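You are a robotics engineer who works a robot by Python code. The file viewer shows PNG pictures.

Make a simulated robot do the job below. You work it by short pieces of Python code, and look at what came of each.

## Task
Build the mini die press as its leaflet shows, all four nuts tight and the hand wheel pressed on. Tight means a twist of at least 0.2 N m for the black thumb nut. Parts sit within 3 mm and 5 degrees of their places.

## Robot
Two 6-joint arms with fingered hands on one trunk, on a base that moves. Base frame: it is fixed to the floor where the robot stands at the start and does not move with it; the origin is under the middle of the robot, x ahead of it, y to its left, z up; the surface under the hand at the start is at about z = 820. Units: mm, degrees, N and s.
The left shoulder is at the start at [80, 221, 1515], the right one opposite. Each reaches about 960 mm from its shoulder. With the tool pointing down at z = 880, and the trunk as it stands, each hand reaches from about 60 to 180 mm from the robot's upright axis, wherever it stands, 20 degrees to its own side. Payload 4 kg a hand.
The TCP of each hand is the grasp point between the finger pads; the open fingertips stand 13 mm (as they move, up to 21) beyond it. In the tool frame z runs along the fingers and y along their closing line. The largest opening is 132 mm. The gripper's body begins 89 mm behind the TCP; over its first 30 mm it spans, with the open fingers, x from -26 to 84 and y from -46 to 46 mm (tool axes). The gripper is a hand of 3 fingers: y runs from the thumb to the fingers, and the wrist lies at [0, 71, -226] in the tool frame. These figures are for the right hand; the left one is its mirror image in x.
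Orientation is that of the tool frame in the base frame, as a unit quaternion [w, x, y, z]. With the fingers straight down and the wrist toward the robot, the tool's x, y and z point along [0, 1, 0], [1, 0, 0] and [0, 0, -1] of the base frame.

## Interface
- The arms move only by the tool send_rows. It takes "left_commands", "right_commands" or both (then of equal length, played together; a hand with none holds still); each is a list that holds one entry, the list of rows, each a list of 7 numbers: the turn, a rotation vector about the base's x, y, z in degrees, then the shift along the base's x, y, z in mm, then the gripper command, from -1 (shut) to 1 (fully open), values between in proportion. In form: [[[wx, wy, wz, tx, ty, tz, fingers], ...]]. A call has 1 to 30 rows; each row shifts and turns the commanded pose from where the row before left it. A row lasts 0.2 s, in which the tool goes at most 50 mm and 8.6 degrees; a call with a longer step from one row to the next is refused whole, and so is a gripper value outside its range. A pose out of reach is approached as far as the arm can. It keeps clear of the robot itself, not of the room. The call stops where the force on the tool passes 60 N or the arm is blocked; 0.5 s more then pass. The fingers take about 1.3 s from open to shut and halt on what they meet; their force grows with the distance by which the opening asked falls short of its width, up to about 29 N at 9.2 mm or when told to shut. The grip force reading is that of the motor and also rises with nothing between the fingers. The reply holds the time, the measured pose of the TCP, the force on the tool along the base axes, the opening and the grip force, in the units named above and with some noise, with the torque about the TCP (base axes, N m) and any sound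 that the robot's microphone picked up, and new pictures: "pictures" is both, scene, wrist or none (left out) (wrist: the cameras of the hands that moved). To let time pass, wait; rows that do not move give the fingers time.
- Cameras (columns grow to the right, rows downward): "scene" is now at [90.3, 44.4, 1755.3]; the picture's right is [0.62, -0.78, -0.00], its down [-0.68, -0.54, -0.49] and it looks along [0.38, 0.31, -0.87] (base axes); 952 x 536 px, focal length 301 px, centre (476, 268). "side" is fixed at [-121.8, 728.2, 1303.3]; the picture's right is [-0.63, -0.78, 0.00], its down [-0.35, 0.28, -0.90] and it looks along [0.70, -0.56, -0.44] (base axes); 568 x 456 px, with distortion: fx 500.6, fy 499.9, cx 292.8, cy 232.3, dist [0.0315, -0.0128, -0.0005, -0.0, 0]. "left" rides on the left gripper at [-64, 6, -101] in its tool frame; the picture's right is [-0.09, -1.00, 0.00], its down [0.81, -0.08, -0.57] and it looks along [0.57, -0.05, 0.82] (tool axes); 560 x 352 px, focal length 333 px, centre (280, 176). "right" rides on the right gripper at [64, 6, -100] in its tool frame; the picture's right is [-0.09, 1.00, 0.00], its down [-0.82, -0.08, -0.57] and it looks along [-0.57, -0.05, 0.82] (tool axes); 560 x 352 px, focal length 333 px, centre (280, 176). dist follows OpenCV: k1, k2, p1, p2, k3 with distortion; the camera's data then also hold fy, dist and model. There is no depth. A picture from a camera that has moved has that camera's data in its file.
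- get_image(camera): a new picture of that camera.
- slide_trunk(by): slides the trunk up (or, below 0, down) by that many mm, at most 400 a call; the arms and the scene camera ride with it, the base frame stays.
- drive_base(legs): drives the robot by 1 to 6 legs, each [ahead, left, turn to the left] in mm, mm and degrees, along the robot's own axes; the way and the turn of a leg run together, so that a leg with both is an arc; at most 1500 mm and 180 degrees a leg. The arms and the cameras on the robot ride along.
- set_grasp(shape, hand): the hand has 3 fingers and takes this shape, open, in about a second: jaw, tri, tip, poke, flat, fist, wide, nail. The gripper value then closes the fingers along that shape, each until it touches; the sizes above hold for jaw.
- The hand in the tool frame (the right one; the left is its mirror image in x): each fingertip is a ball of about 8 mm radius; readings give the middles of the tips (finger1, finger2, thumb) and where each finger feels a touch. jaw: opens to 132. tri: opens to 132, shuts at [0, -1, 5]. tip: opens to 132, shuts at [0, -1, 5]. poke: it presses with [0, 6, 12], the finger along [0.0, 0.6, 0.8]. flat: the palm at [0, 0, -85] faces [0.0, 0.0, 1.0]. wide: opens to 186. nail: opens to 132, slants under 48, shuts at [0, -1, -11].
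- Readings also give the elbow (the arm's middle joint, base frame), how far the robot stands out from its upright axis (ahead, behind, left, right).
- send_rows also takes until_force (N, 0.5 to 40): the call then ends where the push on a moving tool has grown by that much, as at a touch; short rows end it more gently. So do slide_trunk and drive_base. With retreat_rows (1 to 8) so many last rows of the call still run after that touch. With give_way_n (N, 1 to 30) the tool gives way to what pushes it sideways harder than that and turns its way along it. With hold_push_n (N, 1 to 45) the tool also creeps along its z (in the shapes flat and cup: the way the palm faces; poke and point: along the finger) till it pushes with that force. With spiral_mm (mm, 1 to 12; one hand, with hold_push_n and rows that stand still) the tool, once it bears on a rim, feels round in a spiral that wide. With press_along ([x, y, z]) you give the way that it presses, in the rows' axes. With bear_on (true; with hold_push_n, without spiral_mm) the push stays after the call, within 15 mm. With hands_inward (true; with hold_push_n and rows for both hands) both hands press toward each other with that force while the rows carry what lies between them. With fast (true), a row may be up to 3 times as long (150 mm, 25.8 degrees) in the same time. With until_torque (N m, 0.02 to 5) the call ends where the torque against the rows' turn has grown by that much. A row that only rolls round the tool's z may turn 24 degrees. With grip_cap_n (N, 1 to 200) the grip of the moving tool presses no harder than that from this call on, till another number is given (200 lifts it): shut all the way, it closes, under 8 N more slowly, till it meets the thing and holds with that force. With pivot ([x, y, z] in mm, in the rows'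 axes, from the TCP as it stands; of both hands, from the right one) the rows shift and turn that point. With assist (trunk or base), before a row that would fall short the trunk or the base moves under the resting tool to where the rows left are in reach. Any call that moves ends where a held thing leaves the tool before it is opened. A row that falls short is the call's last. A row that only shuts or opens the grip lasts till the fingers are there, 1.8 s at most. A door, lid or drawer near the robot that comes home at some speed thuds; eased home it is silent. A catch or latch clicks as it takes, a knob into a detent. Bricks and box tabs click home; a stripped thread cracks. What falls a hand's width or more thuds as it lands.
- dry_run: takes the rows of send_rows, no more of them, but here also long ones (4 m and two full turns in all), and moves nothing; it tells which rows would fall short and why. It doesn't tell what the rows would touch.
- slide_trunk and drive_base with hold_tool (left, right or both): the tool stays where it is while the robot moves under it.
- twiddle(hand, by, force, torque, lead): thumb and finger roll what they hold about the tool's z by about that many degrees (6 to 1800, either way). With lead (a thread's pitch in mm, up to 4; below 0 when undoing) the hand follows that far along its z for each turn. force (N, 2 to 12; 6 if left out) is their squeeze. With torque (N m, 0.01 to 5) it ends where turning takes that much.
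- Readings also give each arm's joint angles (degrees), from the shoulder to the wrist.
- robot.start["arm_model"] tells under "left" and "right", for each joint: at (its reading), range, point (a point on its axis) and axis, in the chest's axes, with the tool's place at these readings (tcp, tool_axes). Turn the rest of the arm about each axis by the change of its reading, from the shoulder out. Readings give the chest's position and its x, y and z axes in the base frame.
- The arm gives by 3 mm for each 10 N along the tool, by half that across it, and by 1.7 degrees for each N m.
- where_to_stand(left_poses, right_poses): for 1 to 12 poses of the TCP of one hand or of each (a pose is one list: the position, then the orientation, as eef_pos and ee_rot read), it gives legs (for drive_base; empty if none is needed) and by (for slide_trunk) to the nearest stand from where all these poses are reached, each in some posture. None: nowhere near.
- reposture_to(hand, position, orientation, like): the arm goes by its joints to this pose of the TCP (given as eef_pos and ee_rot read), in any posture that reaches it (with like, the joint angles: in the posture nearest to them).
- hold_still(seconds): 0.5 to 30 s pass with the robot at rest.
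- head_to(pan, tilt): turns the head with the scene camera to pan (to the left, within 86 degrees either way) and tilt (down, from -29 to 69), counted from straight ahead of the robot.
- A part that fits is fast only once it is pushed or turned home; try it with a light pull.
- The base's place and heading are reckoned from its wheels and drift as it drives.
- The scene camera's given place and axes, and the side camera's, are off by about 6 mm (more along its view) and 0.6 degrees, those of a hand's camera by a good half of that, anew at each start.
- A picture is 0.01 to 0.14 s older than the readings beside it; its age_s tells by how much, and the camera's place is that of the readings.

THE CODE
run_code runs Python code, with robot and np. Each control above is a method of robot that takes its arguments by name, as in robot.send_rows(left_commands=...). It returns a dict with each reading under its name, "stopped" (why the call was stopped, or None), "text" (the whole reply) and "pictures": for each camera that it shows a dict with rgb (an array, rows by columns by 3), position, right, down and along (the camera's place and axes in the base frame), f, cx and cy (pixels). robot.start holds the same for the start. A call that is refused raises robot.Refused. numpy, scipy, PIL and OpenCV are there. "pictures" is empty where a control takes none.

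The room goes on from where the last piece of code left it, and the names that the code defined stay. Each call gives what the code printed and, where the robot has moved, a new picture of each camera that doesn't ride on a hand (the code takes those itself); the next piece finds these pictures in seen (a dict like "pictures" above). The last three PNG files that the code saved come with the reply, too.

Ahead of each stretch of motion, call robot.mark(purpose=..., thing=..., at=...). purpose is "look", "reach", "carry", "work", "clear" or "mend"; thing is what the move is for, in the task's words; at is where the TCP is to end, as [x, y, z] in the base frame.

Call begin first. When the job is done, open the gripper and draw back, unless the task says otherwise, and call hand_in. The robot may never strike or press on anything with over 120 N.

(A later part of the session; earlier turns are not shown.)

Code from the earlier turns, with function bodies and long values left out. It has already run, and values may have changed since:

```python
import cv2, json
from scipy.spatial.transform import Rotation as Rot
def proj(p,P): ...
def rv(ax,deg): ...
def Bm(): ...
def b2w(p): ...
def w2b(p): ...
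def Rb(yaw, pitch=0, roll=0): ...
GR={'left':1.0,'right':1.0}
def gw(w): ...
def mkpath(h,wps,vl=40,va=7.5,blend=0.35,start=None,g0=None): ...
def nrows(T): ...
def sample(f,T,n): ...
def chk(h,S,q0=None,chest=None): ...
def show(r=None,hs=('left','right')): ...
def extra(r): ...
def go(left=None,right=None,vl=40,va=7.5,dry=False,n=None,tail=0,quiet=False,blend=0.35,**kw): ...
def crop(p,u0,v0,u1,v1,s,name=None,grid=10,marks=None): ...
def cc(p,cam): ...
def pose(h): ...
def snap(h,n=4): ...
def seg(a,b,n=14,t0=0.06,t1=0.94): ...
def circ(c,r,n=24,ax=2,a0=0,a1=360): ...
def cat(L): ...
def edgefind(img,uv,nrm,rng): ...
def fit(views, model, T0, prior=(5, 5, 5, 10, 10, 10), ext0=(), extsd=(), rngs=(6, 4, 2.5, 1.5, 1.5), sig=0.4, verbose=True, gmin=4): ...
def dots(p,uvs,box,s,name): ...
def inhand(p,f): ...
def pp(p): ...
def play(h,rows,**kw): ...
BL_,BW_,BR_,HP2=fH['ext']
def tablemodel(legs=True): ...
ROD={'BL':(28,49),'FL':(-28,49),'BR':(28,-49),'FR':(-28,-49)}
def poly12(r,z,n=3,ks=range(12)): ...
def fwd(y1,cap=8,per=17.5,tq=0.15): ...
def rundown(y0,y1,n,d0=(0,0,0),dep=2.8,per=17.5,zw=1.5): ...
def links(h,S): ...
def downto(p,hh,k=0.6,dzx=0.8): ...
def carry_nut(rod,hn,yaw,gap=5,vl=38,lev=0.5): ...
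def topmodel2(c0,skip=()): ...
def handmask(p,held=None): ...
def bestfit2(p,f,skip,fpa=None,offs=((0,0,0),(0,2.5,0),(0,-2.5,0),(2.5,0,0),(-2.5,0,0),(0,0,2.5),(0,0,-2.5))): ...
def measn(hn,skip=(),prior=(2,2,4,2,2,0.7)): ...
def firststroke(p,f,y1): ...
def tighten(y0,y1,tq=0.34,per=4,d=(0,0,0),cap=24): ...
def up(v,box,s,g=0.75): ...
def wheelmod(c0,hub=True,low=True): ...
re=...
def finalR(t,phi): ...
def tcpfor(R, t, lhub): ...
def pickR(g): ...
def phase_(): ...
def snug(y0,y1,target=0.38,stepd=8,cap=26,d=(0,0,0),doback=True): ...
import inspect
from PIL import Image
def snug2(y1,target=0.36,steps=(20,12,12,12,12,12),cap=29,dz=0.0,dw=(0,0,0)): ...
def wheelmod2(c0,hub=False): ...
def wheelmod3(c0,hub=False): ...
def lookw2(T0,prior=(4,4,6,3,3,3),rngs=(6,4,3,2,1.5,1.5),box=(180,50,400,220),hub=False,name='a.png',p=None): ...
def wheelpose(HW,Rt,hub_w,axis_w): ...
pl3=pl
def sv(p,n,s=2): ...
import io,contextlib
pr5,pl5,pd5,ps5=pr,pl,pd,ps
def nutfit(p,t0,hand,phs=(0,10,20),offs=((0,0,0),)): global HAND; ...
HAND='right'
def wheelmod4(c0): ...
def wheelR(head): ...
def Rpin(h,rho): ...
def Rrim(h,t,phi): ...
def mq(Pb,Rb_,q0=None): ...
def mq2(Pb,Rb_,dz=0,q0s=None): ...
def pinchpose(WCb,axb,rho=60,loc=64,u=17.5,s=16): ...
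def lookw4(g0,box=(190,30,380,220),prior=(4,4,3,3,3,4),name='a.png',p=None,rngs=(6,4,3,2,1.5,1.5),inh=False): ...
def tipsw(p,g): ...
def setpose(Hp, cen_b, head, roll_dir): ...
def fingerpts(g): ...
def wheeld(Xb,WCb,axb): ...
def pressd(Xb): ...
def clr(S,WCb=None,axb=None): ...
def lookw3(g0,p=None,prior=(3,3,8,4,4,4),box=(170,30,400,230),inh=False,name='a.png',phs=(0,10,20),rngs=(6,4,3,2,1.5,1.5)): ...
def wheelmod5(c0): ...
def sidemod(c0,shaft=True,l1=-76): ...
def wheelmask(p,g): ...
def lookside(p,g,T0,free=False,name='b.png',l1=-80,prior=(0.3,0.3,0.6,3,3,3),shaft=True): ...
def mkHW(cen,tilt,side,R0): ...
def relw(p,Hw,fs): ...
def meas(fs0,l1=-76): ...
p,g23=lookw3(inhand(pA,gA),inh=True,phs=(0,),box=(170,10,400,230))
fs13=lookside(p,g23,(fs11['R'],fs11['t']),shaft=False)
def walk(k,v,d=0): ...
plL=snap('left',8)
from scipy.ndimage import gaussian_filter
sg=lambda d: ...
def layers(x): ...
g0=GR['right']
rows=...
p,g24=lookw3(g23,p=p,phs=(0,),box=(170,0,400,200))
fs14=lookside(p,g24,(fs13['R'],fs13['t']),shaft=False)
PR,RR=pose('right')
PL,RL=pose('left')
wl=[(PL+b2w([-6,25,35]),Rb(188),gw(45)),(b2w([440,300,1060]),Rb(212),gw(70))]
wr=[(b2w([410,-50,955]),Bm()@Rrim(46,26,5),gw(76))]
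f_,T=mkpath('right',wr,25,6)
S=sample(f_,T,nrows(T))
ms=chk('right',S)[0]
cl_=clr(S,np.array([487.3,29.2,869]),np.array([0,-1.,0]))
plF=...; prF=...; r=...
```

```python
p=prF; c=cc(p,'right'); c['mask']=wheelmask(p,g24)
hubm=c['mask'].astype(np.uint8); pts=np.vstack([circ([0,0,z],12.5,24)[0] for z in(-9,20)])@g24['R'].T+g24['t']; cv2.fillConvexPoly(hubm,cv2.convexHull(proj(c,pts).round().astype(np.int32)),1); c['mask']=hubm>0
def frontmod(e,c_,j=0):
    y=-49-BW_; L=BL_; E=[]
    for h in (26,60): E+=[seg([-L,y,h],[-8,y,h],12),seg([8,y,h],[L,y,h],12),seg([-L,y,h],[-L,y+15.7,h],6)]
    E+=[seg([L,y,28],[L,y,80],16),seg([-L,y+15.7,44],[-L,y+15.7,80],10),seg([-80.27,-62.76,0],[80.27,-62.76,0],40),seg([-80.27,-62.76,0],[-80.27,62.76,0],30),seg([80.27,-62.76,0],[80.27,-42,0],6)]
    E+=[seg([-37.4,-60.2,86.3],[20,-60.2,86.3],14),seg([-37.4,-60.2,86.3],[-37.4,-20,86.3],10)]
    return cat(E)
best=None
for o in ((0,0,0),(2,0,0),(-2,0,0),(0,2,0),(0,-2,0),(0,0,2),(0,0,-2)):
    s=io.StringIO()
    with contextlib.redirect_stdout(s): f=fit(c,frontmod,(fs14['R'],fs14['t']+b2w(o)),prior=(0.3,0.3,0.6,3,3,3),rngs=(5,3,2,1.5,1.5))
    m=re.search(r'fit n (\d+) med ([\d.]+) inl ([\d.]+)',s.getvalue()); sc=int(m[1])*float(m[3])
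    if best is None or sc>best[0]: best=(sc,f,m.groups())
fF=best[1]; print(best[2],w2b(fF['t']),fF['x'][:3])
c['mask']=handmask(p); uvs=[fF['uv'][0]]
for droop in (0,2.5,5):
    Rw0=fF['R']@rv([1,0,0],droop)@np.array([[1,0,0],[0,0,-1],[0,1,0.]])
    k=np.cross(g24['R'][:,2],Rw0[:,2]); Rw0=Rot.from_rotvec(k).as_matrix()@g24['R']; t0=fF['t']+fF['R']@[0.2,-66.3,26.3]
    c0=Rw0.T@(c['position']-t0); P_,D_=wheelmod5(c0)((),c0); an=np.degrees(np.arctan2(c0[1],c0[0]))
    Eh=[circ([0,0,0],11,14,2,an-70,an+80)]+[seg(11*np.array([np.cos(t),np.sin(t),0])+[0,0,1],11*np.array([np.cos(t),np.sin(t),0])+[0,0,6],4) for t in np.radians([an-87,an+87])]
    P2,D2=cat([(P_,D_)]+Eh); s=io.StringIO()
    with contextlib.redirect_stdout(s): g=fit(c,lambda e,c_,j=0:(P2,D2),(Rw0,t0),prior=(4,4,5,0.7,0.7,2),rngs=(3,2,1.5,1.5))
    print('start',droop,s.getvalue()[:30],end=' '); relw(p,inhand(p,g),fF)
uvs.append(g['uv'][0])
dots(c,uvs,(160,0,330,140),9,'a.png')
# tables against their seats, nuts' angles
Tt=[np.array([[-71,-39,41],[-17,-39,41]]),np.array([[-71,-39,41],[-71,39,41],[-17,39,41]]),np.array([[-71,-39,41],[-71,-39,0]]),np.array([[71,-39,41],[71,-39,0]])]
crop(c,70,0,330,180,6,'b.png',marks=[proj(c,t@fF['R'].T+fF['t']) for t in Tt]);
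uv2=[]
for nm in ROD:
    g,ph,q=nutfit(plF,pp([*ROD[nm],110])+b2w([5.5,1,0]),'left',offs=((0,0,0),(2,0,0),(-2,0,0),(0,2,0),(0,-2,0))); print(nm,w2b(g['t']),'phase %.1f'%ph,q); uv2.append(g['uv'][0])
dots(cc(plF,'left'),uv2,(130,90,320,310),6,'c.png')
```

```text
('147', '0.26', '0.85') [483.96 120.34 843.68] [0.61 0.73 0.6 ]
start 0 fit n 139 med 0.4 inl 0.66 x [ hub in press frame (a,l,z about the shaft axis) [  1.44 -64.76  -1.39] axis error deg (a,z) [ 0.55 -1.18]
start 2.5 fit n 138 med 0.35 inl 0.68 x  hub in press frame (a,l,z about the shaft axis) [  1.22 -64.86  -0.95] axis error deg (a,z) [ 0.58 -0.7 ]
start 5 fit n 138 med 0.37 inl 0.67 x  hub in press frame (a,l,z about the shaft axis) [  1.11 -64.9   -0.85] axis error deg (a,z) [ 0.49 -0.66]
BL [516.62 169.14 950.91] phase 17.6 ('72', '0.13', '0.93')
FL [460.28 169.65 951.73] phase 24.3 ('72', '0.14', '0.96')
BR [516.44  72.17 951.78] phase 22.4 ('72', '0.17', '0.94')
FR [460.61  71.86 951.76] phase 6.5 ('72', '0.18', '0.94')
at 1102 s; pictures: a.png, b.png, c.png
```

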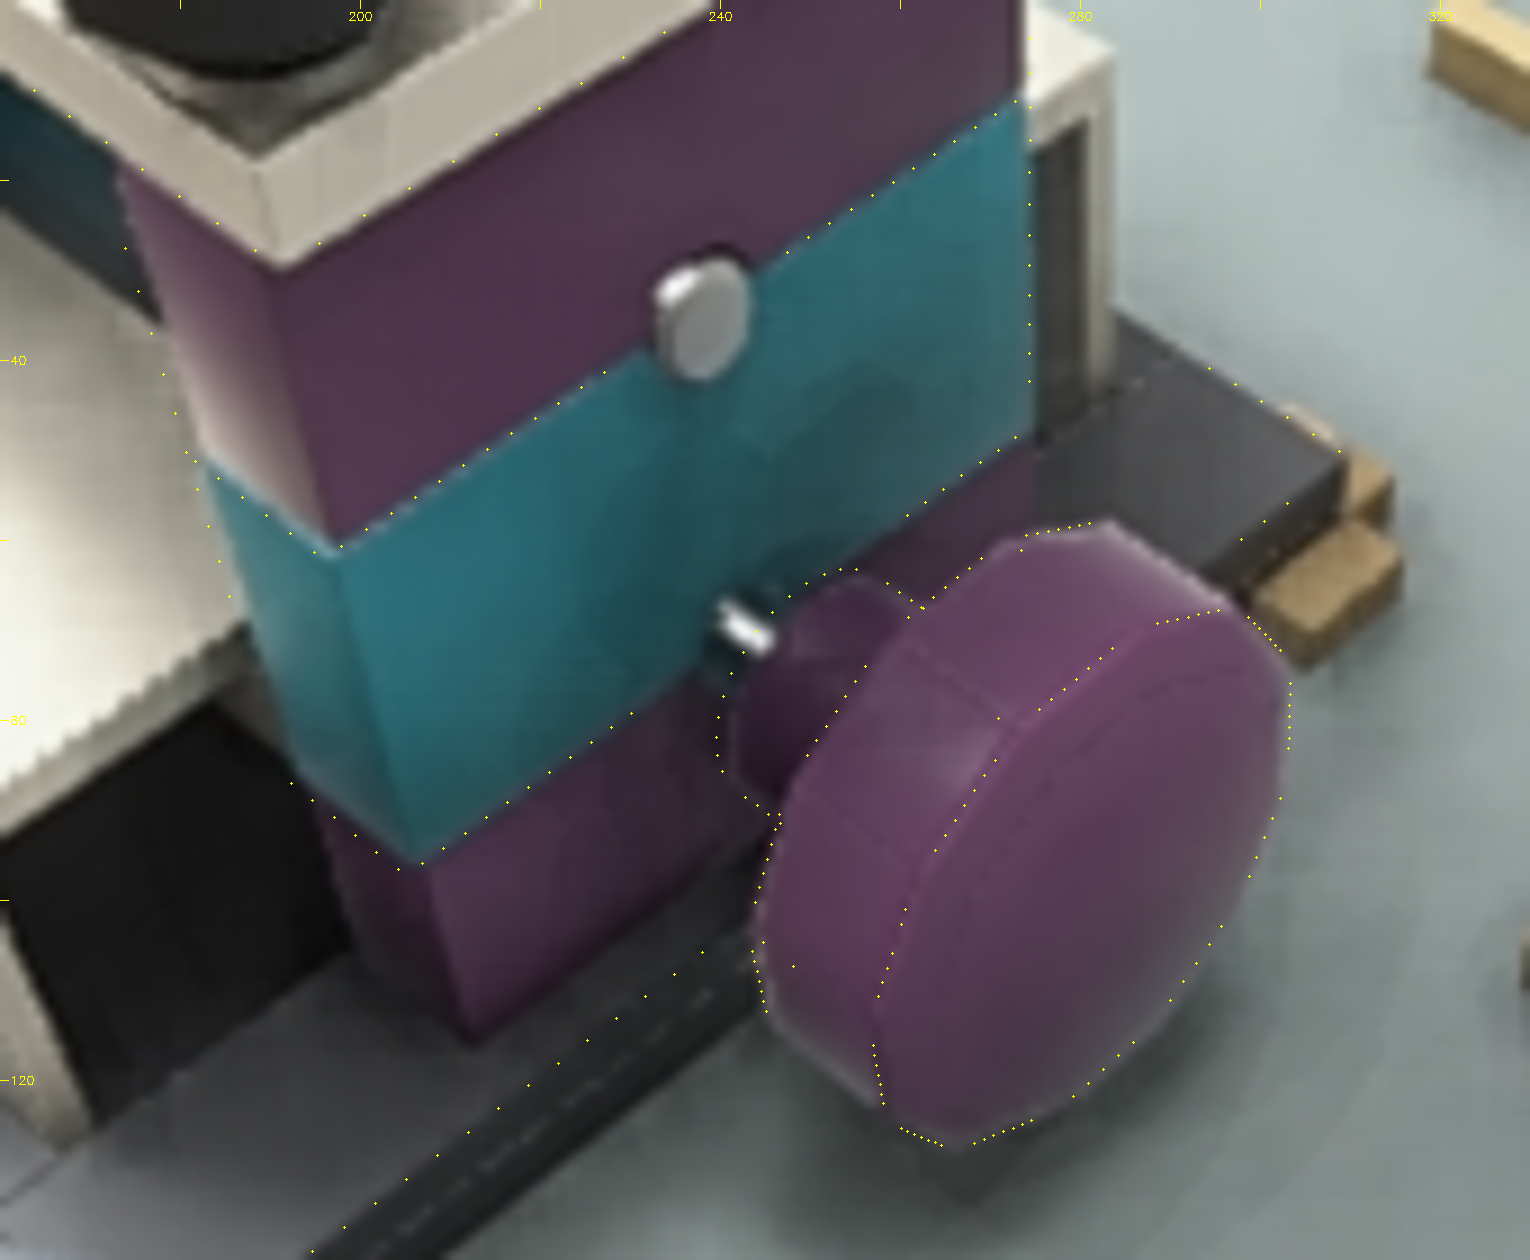

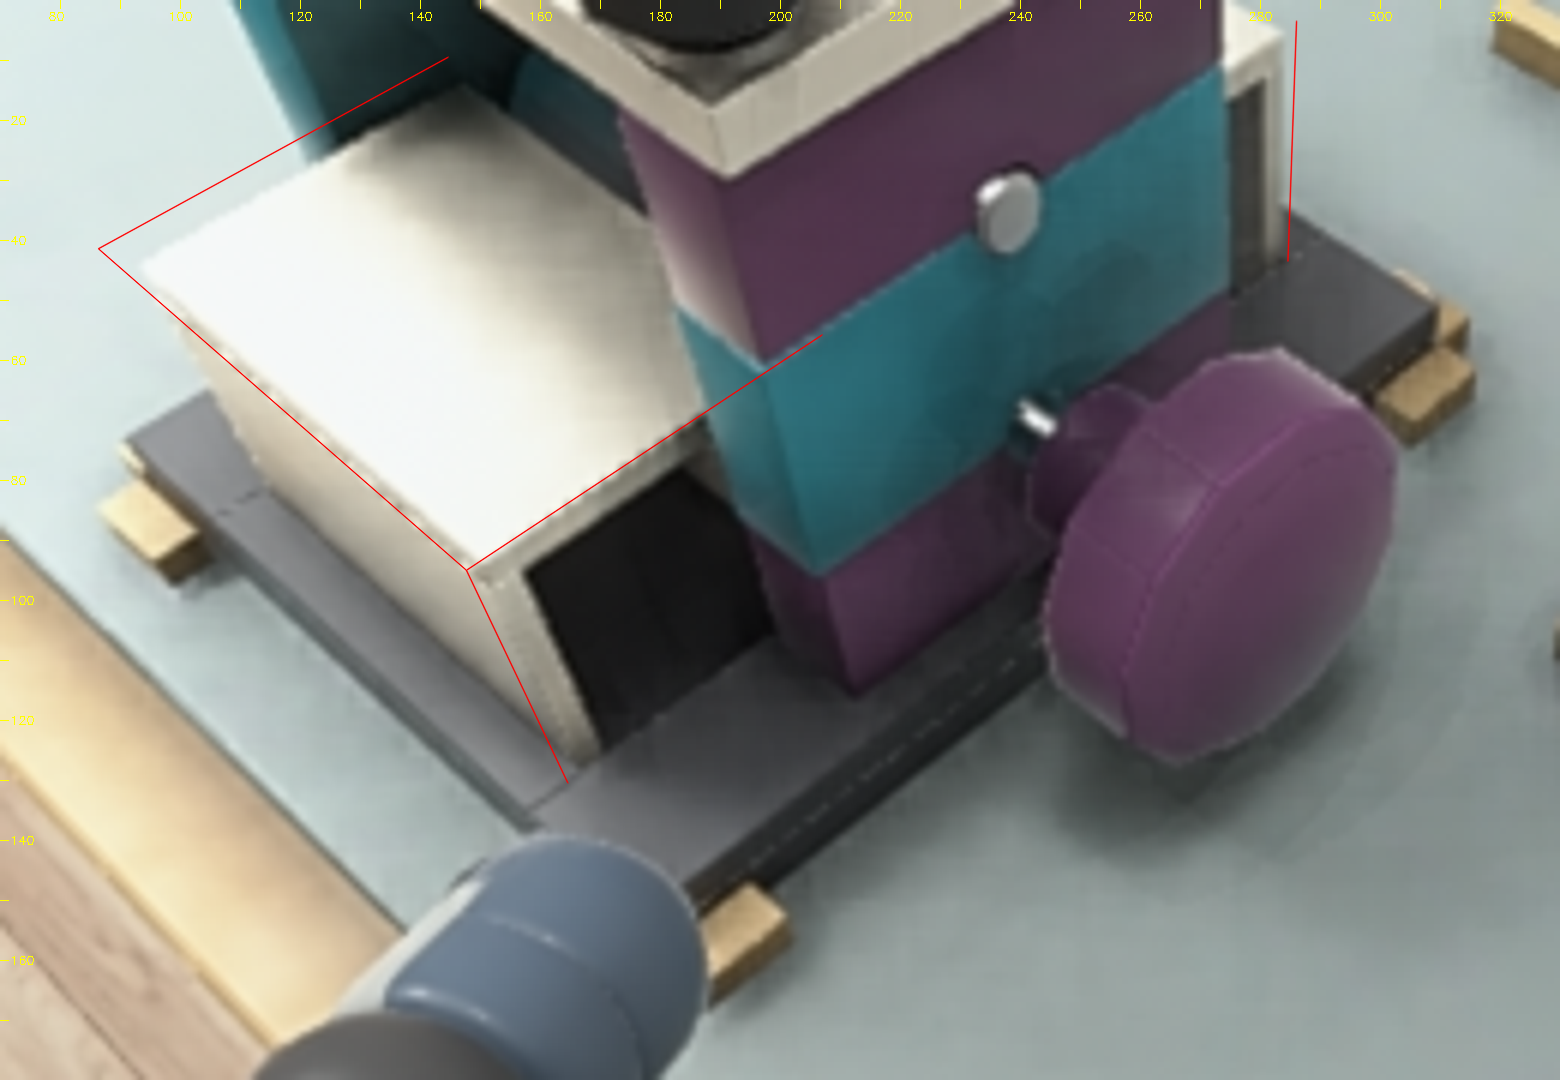

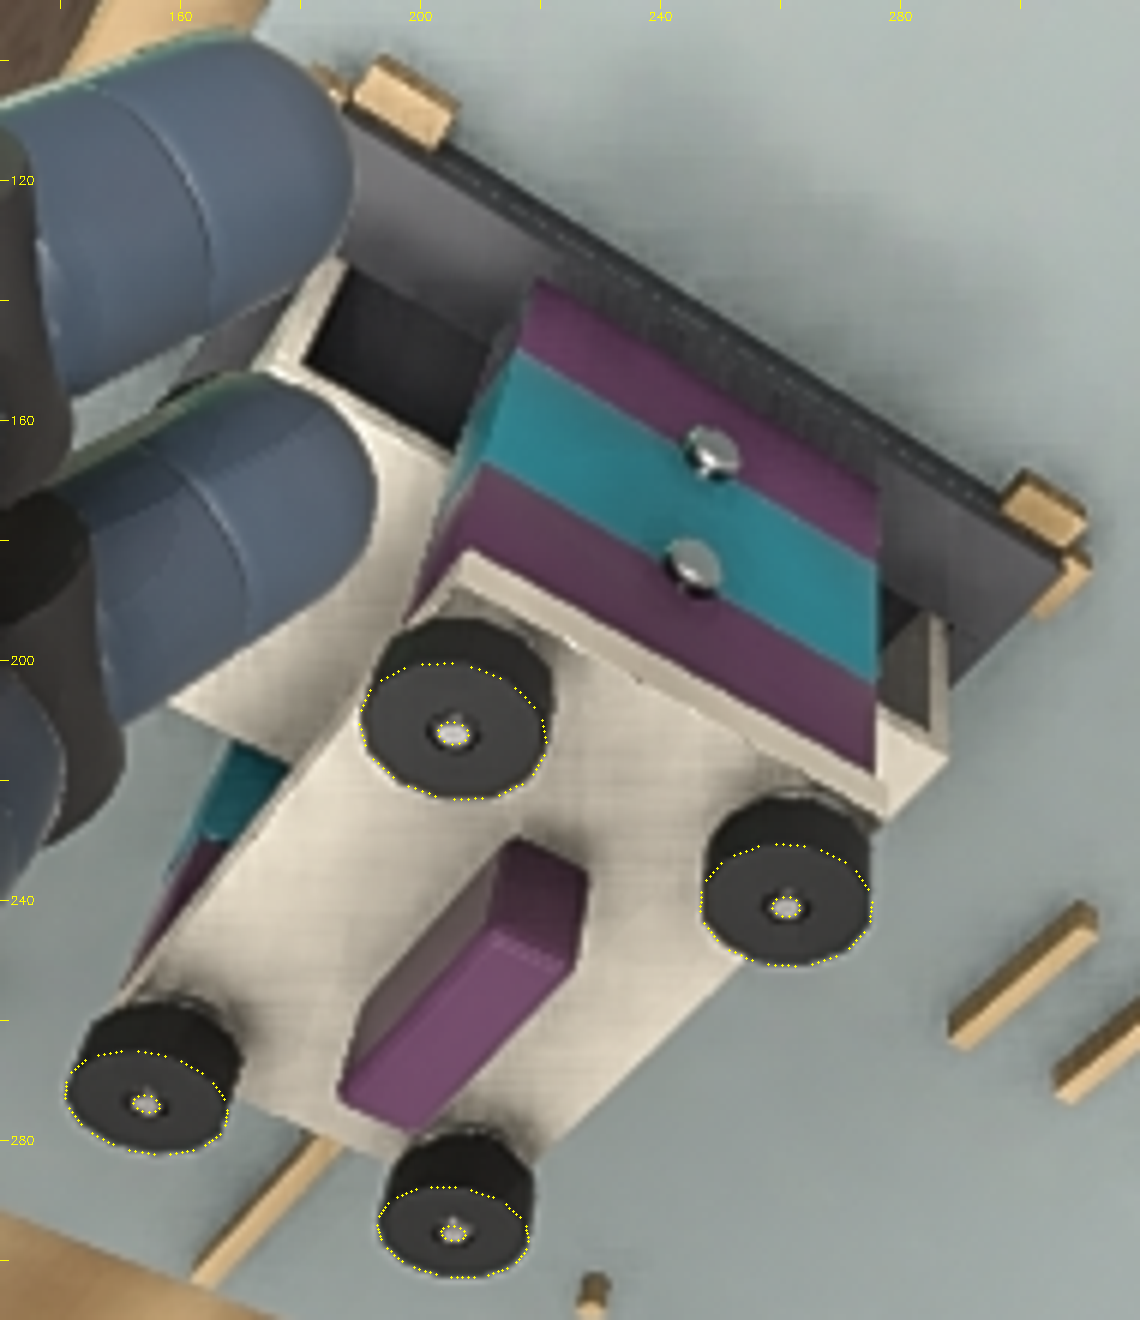

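```python
from scipy.spatial import ConvexHull
def silphase(p,t0,hand='left'):
    global HAND
    c=cc(p,hand); H0=HAND; HAND=hand; c['mask']=handmask(p); HAND=H0; out=[]
    for ph in range(0,30,3):
        R0=Bm()@rv([0,0,1],ph); c0=R0.T@(c['position']-t0); rho=np.hypot(c0[0],c0[1])
        dirs=lambda k: np.cos(np.radians(30*k+15))*c0[0]+np.sin(np.radians(30*k+15))*c0[1]
        far=[k for k in range(12) if dirs(k)<12.5-0.15*rho]
        P_,D_=cat(poly12(13.0,0,7,far)); s=io.StringIO()
        with contextlib.redirect_stdout(s): g=fit(c,lambda e,c_,j=0:(P_,D_),(R0,t0),prior=(0.05,0.05,0.02,3,3,1.5),rngs=(3,2,1.5,1.5))
        uv=g['uv'][0]; P2=(P_@g['R'].T+g['t']); u=proj(c,P2); tn=proj(c,P2+0.1*D_@g['R'].T)-u; tn/=np.linalg.norm(tn,axis=1)[:,None]; nr=np.c_[-tn[:,1],tn[:,0]]
        im=gaussian_filter(np.sqrt(c['rgb'].astype(float)/255)*255,(0.6,0.6,0)); off,gr=edgefind(im,u,nr,1.5)
        ok=(gr>10)&(u[:,1]>3)&~c['mask'][u[:,1].clip(0,351).astype(int),u[:,0].clip(0,559).astype(int)]
        out.append(np.mean(np.minimum(np.abs(off[ok]),0.6)**2) if ok.sum()>8 else np.nan)
    o=np.array(out); z=np.nansum((o-np.nanmean(o))*np.exp(2j*np.pi*np.arange(10)/10))
    return round(float((np.angle(-z)/(2*np.pi)*30)%30),1),round(float(abs(z)/5/np.nanmean(o)),2)
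for tag,P_,off in (('before jolt',pl3,[0,0,0]),('after jolt',pl5,[5.7,0,0]),('wheel on',plL,[5.7,2,0]),('final',plF,[6,0.5,0])):
    print(tag,{nm:silphase(P_,pp([*ROD[nm],110])+b2w(off)) for nm in ROD})
crop(plF,130,185,290,312,10,'c.png',grid=0)
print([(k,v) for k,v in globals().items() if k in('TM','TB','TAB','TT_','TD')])
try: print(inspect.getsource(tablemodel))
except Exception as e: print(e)
```

```text
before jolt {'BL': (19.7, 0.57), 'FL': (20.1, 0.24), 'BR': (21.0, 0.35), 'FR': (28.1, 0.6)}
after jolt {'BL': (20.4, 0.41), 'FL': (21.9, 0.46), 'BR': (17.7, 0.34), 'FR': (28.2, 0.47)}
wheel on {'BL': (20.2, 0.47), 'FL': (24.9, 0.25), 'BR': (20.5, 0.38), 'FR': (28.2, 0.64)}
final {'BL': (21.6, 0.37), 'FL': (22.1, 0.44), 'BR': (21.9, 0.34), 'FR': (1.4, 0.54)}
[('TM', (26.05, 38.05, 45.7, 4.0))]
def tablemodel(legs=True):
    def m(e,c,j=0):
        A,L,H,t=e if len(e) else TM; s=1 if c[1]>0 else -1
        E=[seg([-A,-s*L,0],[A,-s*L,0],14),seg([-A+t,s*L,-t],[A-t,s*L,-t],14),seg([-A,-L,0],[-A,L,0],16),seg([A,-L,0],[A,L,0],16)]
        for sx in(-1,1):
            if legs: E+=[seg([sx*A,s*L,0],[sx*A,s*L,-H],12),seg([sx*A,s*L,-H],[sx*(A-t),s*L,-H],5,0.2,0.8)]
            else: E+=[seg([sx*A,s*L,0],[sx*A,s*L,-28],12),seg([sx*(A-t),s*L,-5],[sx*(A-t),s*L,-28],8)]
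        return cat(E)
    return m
at 1102 s; pictures: c.png
```

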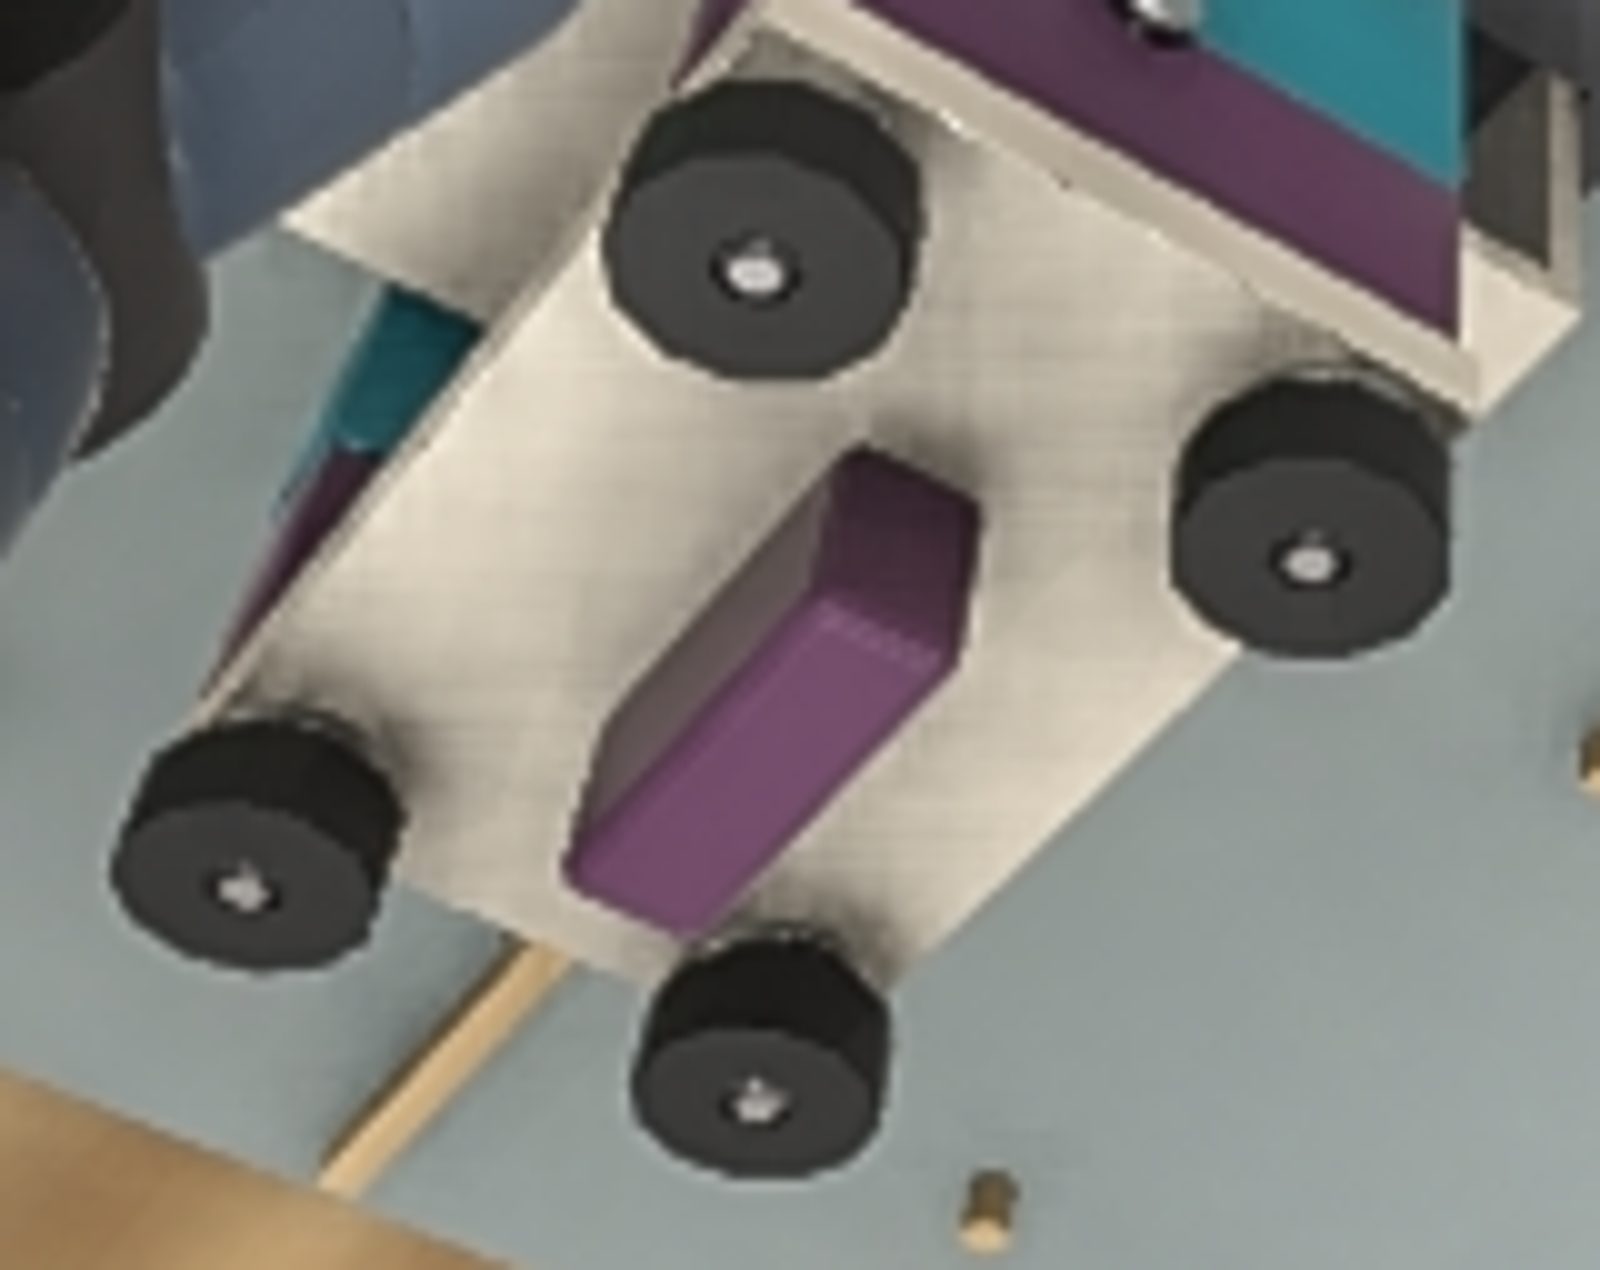

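```python
c=cc(prF,'right'); c['mask']=handmask(prF)|(hubm>0)
def fullmod(e,c_,j=0):
    da,dl,zt=e if len(e) else (0,0,40)
    y=-49-BW_; L=BL_; E=[]
    for h in (26,60): E+=[seg([-L,y,h],[-8,y,h],12),seg([8,y,h],[L,y,h],12)]
    E+=[seg([L,y,28],[L,y,80],16),seg([-80.27,-62.76,0],[80.27,-62.76,0],40),seg([-80.27,-62.76,0],[-80.27,62.76,0],30),seg([80.27,-62.76,0],[80.27,-42,0],6),seg([-80.27,62.76,0],[-68,62.76,0],6)]
    E+=[seg([-L,49+BW_,45],[-L,49+BW_,60],8)]
    a0=-43.9-26.05+da; E+=[seg([a0,38.05+dl,zt],[a0+50,38.05+dl,zt],16),seg([a0,-38.05+dl,zt],[a0,38.05+dl,zt],16),seg([a0,38.05+dl,zt],[a0,38.05+dl,3],12),seg([a0+5,-38.05+dl,zt-4],[a0+28,-38.05+dl,zt-4],8),seg([a0+4,-38.05+dl,zt-5],[a0+4,-38.05+dl,3],10)]
    return cat(E)
best=None
for o in ((0,0,0),(2,0,0),(-2,0,0),(0,2,0),(0,-2,0),(0,0,2),(0,0,-2),(2,2,-2)):
    s=io.StringIO()
    with contextlib.redirect_stdout(s): f=fit(c,fullmod,(fs14['R'],fs14['t']+b2w(o)),prior=(0.3,0.3,0.6,3,3,3),ext0=(0,0,40),extsd=(2,2,2),rngs=(5,3,2,1.5,1.5))
    m=re.search(r'fit n (\d+) med ([\d.]+) inl ([\d.]+)',s.getvalue()); sc=int(m[1])*float(m[3])
    if best is None or sc>best[0]: best=(sc,f,m.groups())
f=best[1]; print(best[2],w2b(f['t']),f['x'][:3],'front table offset a,l and top height',f['ext']); relw(prF,inhand(prF,dict(R=g24['R'],t=g24['t'])),f)
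Tt=[np.array([[-69.95,-38.05,f['ext'][2]],[-38,-38.05,f['ext'][2]]]),np.array([[69.95,-38.05,f['ext'][2]],[69.95,-38.05,0]]),np.array([[69.95,-38.05,f['ext'][2]],[55,-38.05,f['ext'][2]]])]
Image.fromarray(crop(c,70,0,330,180,6,None,marks=[proj(c,t@f['R'].T+f['t']) for t in Tt]+[u[None] for u in f['uv'][0][::2]])).save('b.png')
```

```text
('175', '0.17', '0.87') [484.43 120.21 842.07] [-0.38  0.36  0.16] front table offset a,l and top height [ 1.7   0.14 39.3 ]
hub in press frame (a,l,z about the shaft axis) [  2.9  -64.2    2.88] axis error deg (a,z) [0.79 3.8 ]
at 1102 s; pictures: b.png
```

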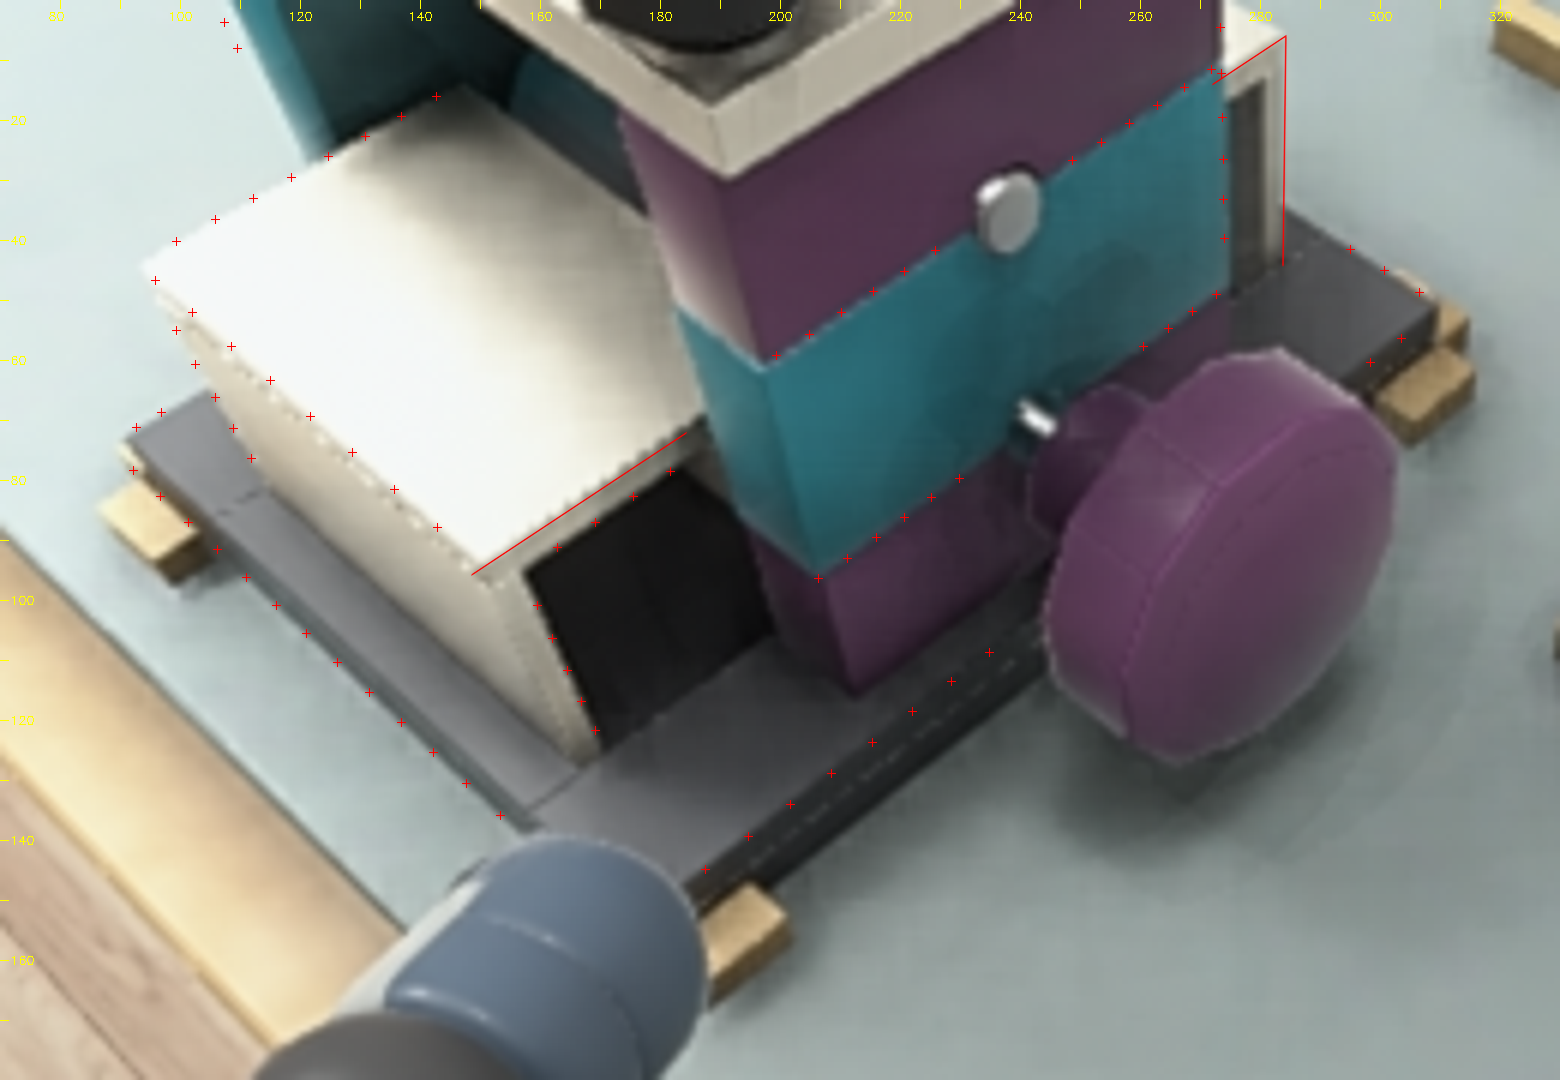

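Request:
hand_in()

```text
Handed in.
```

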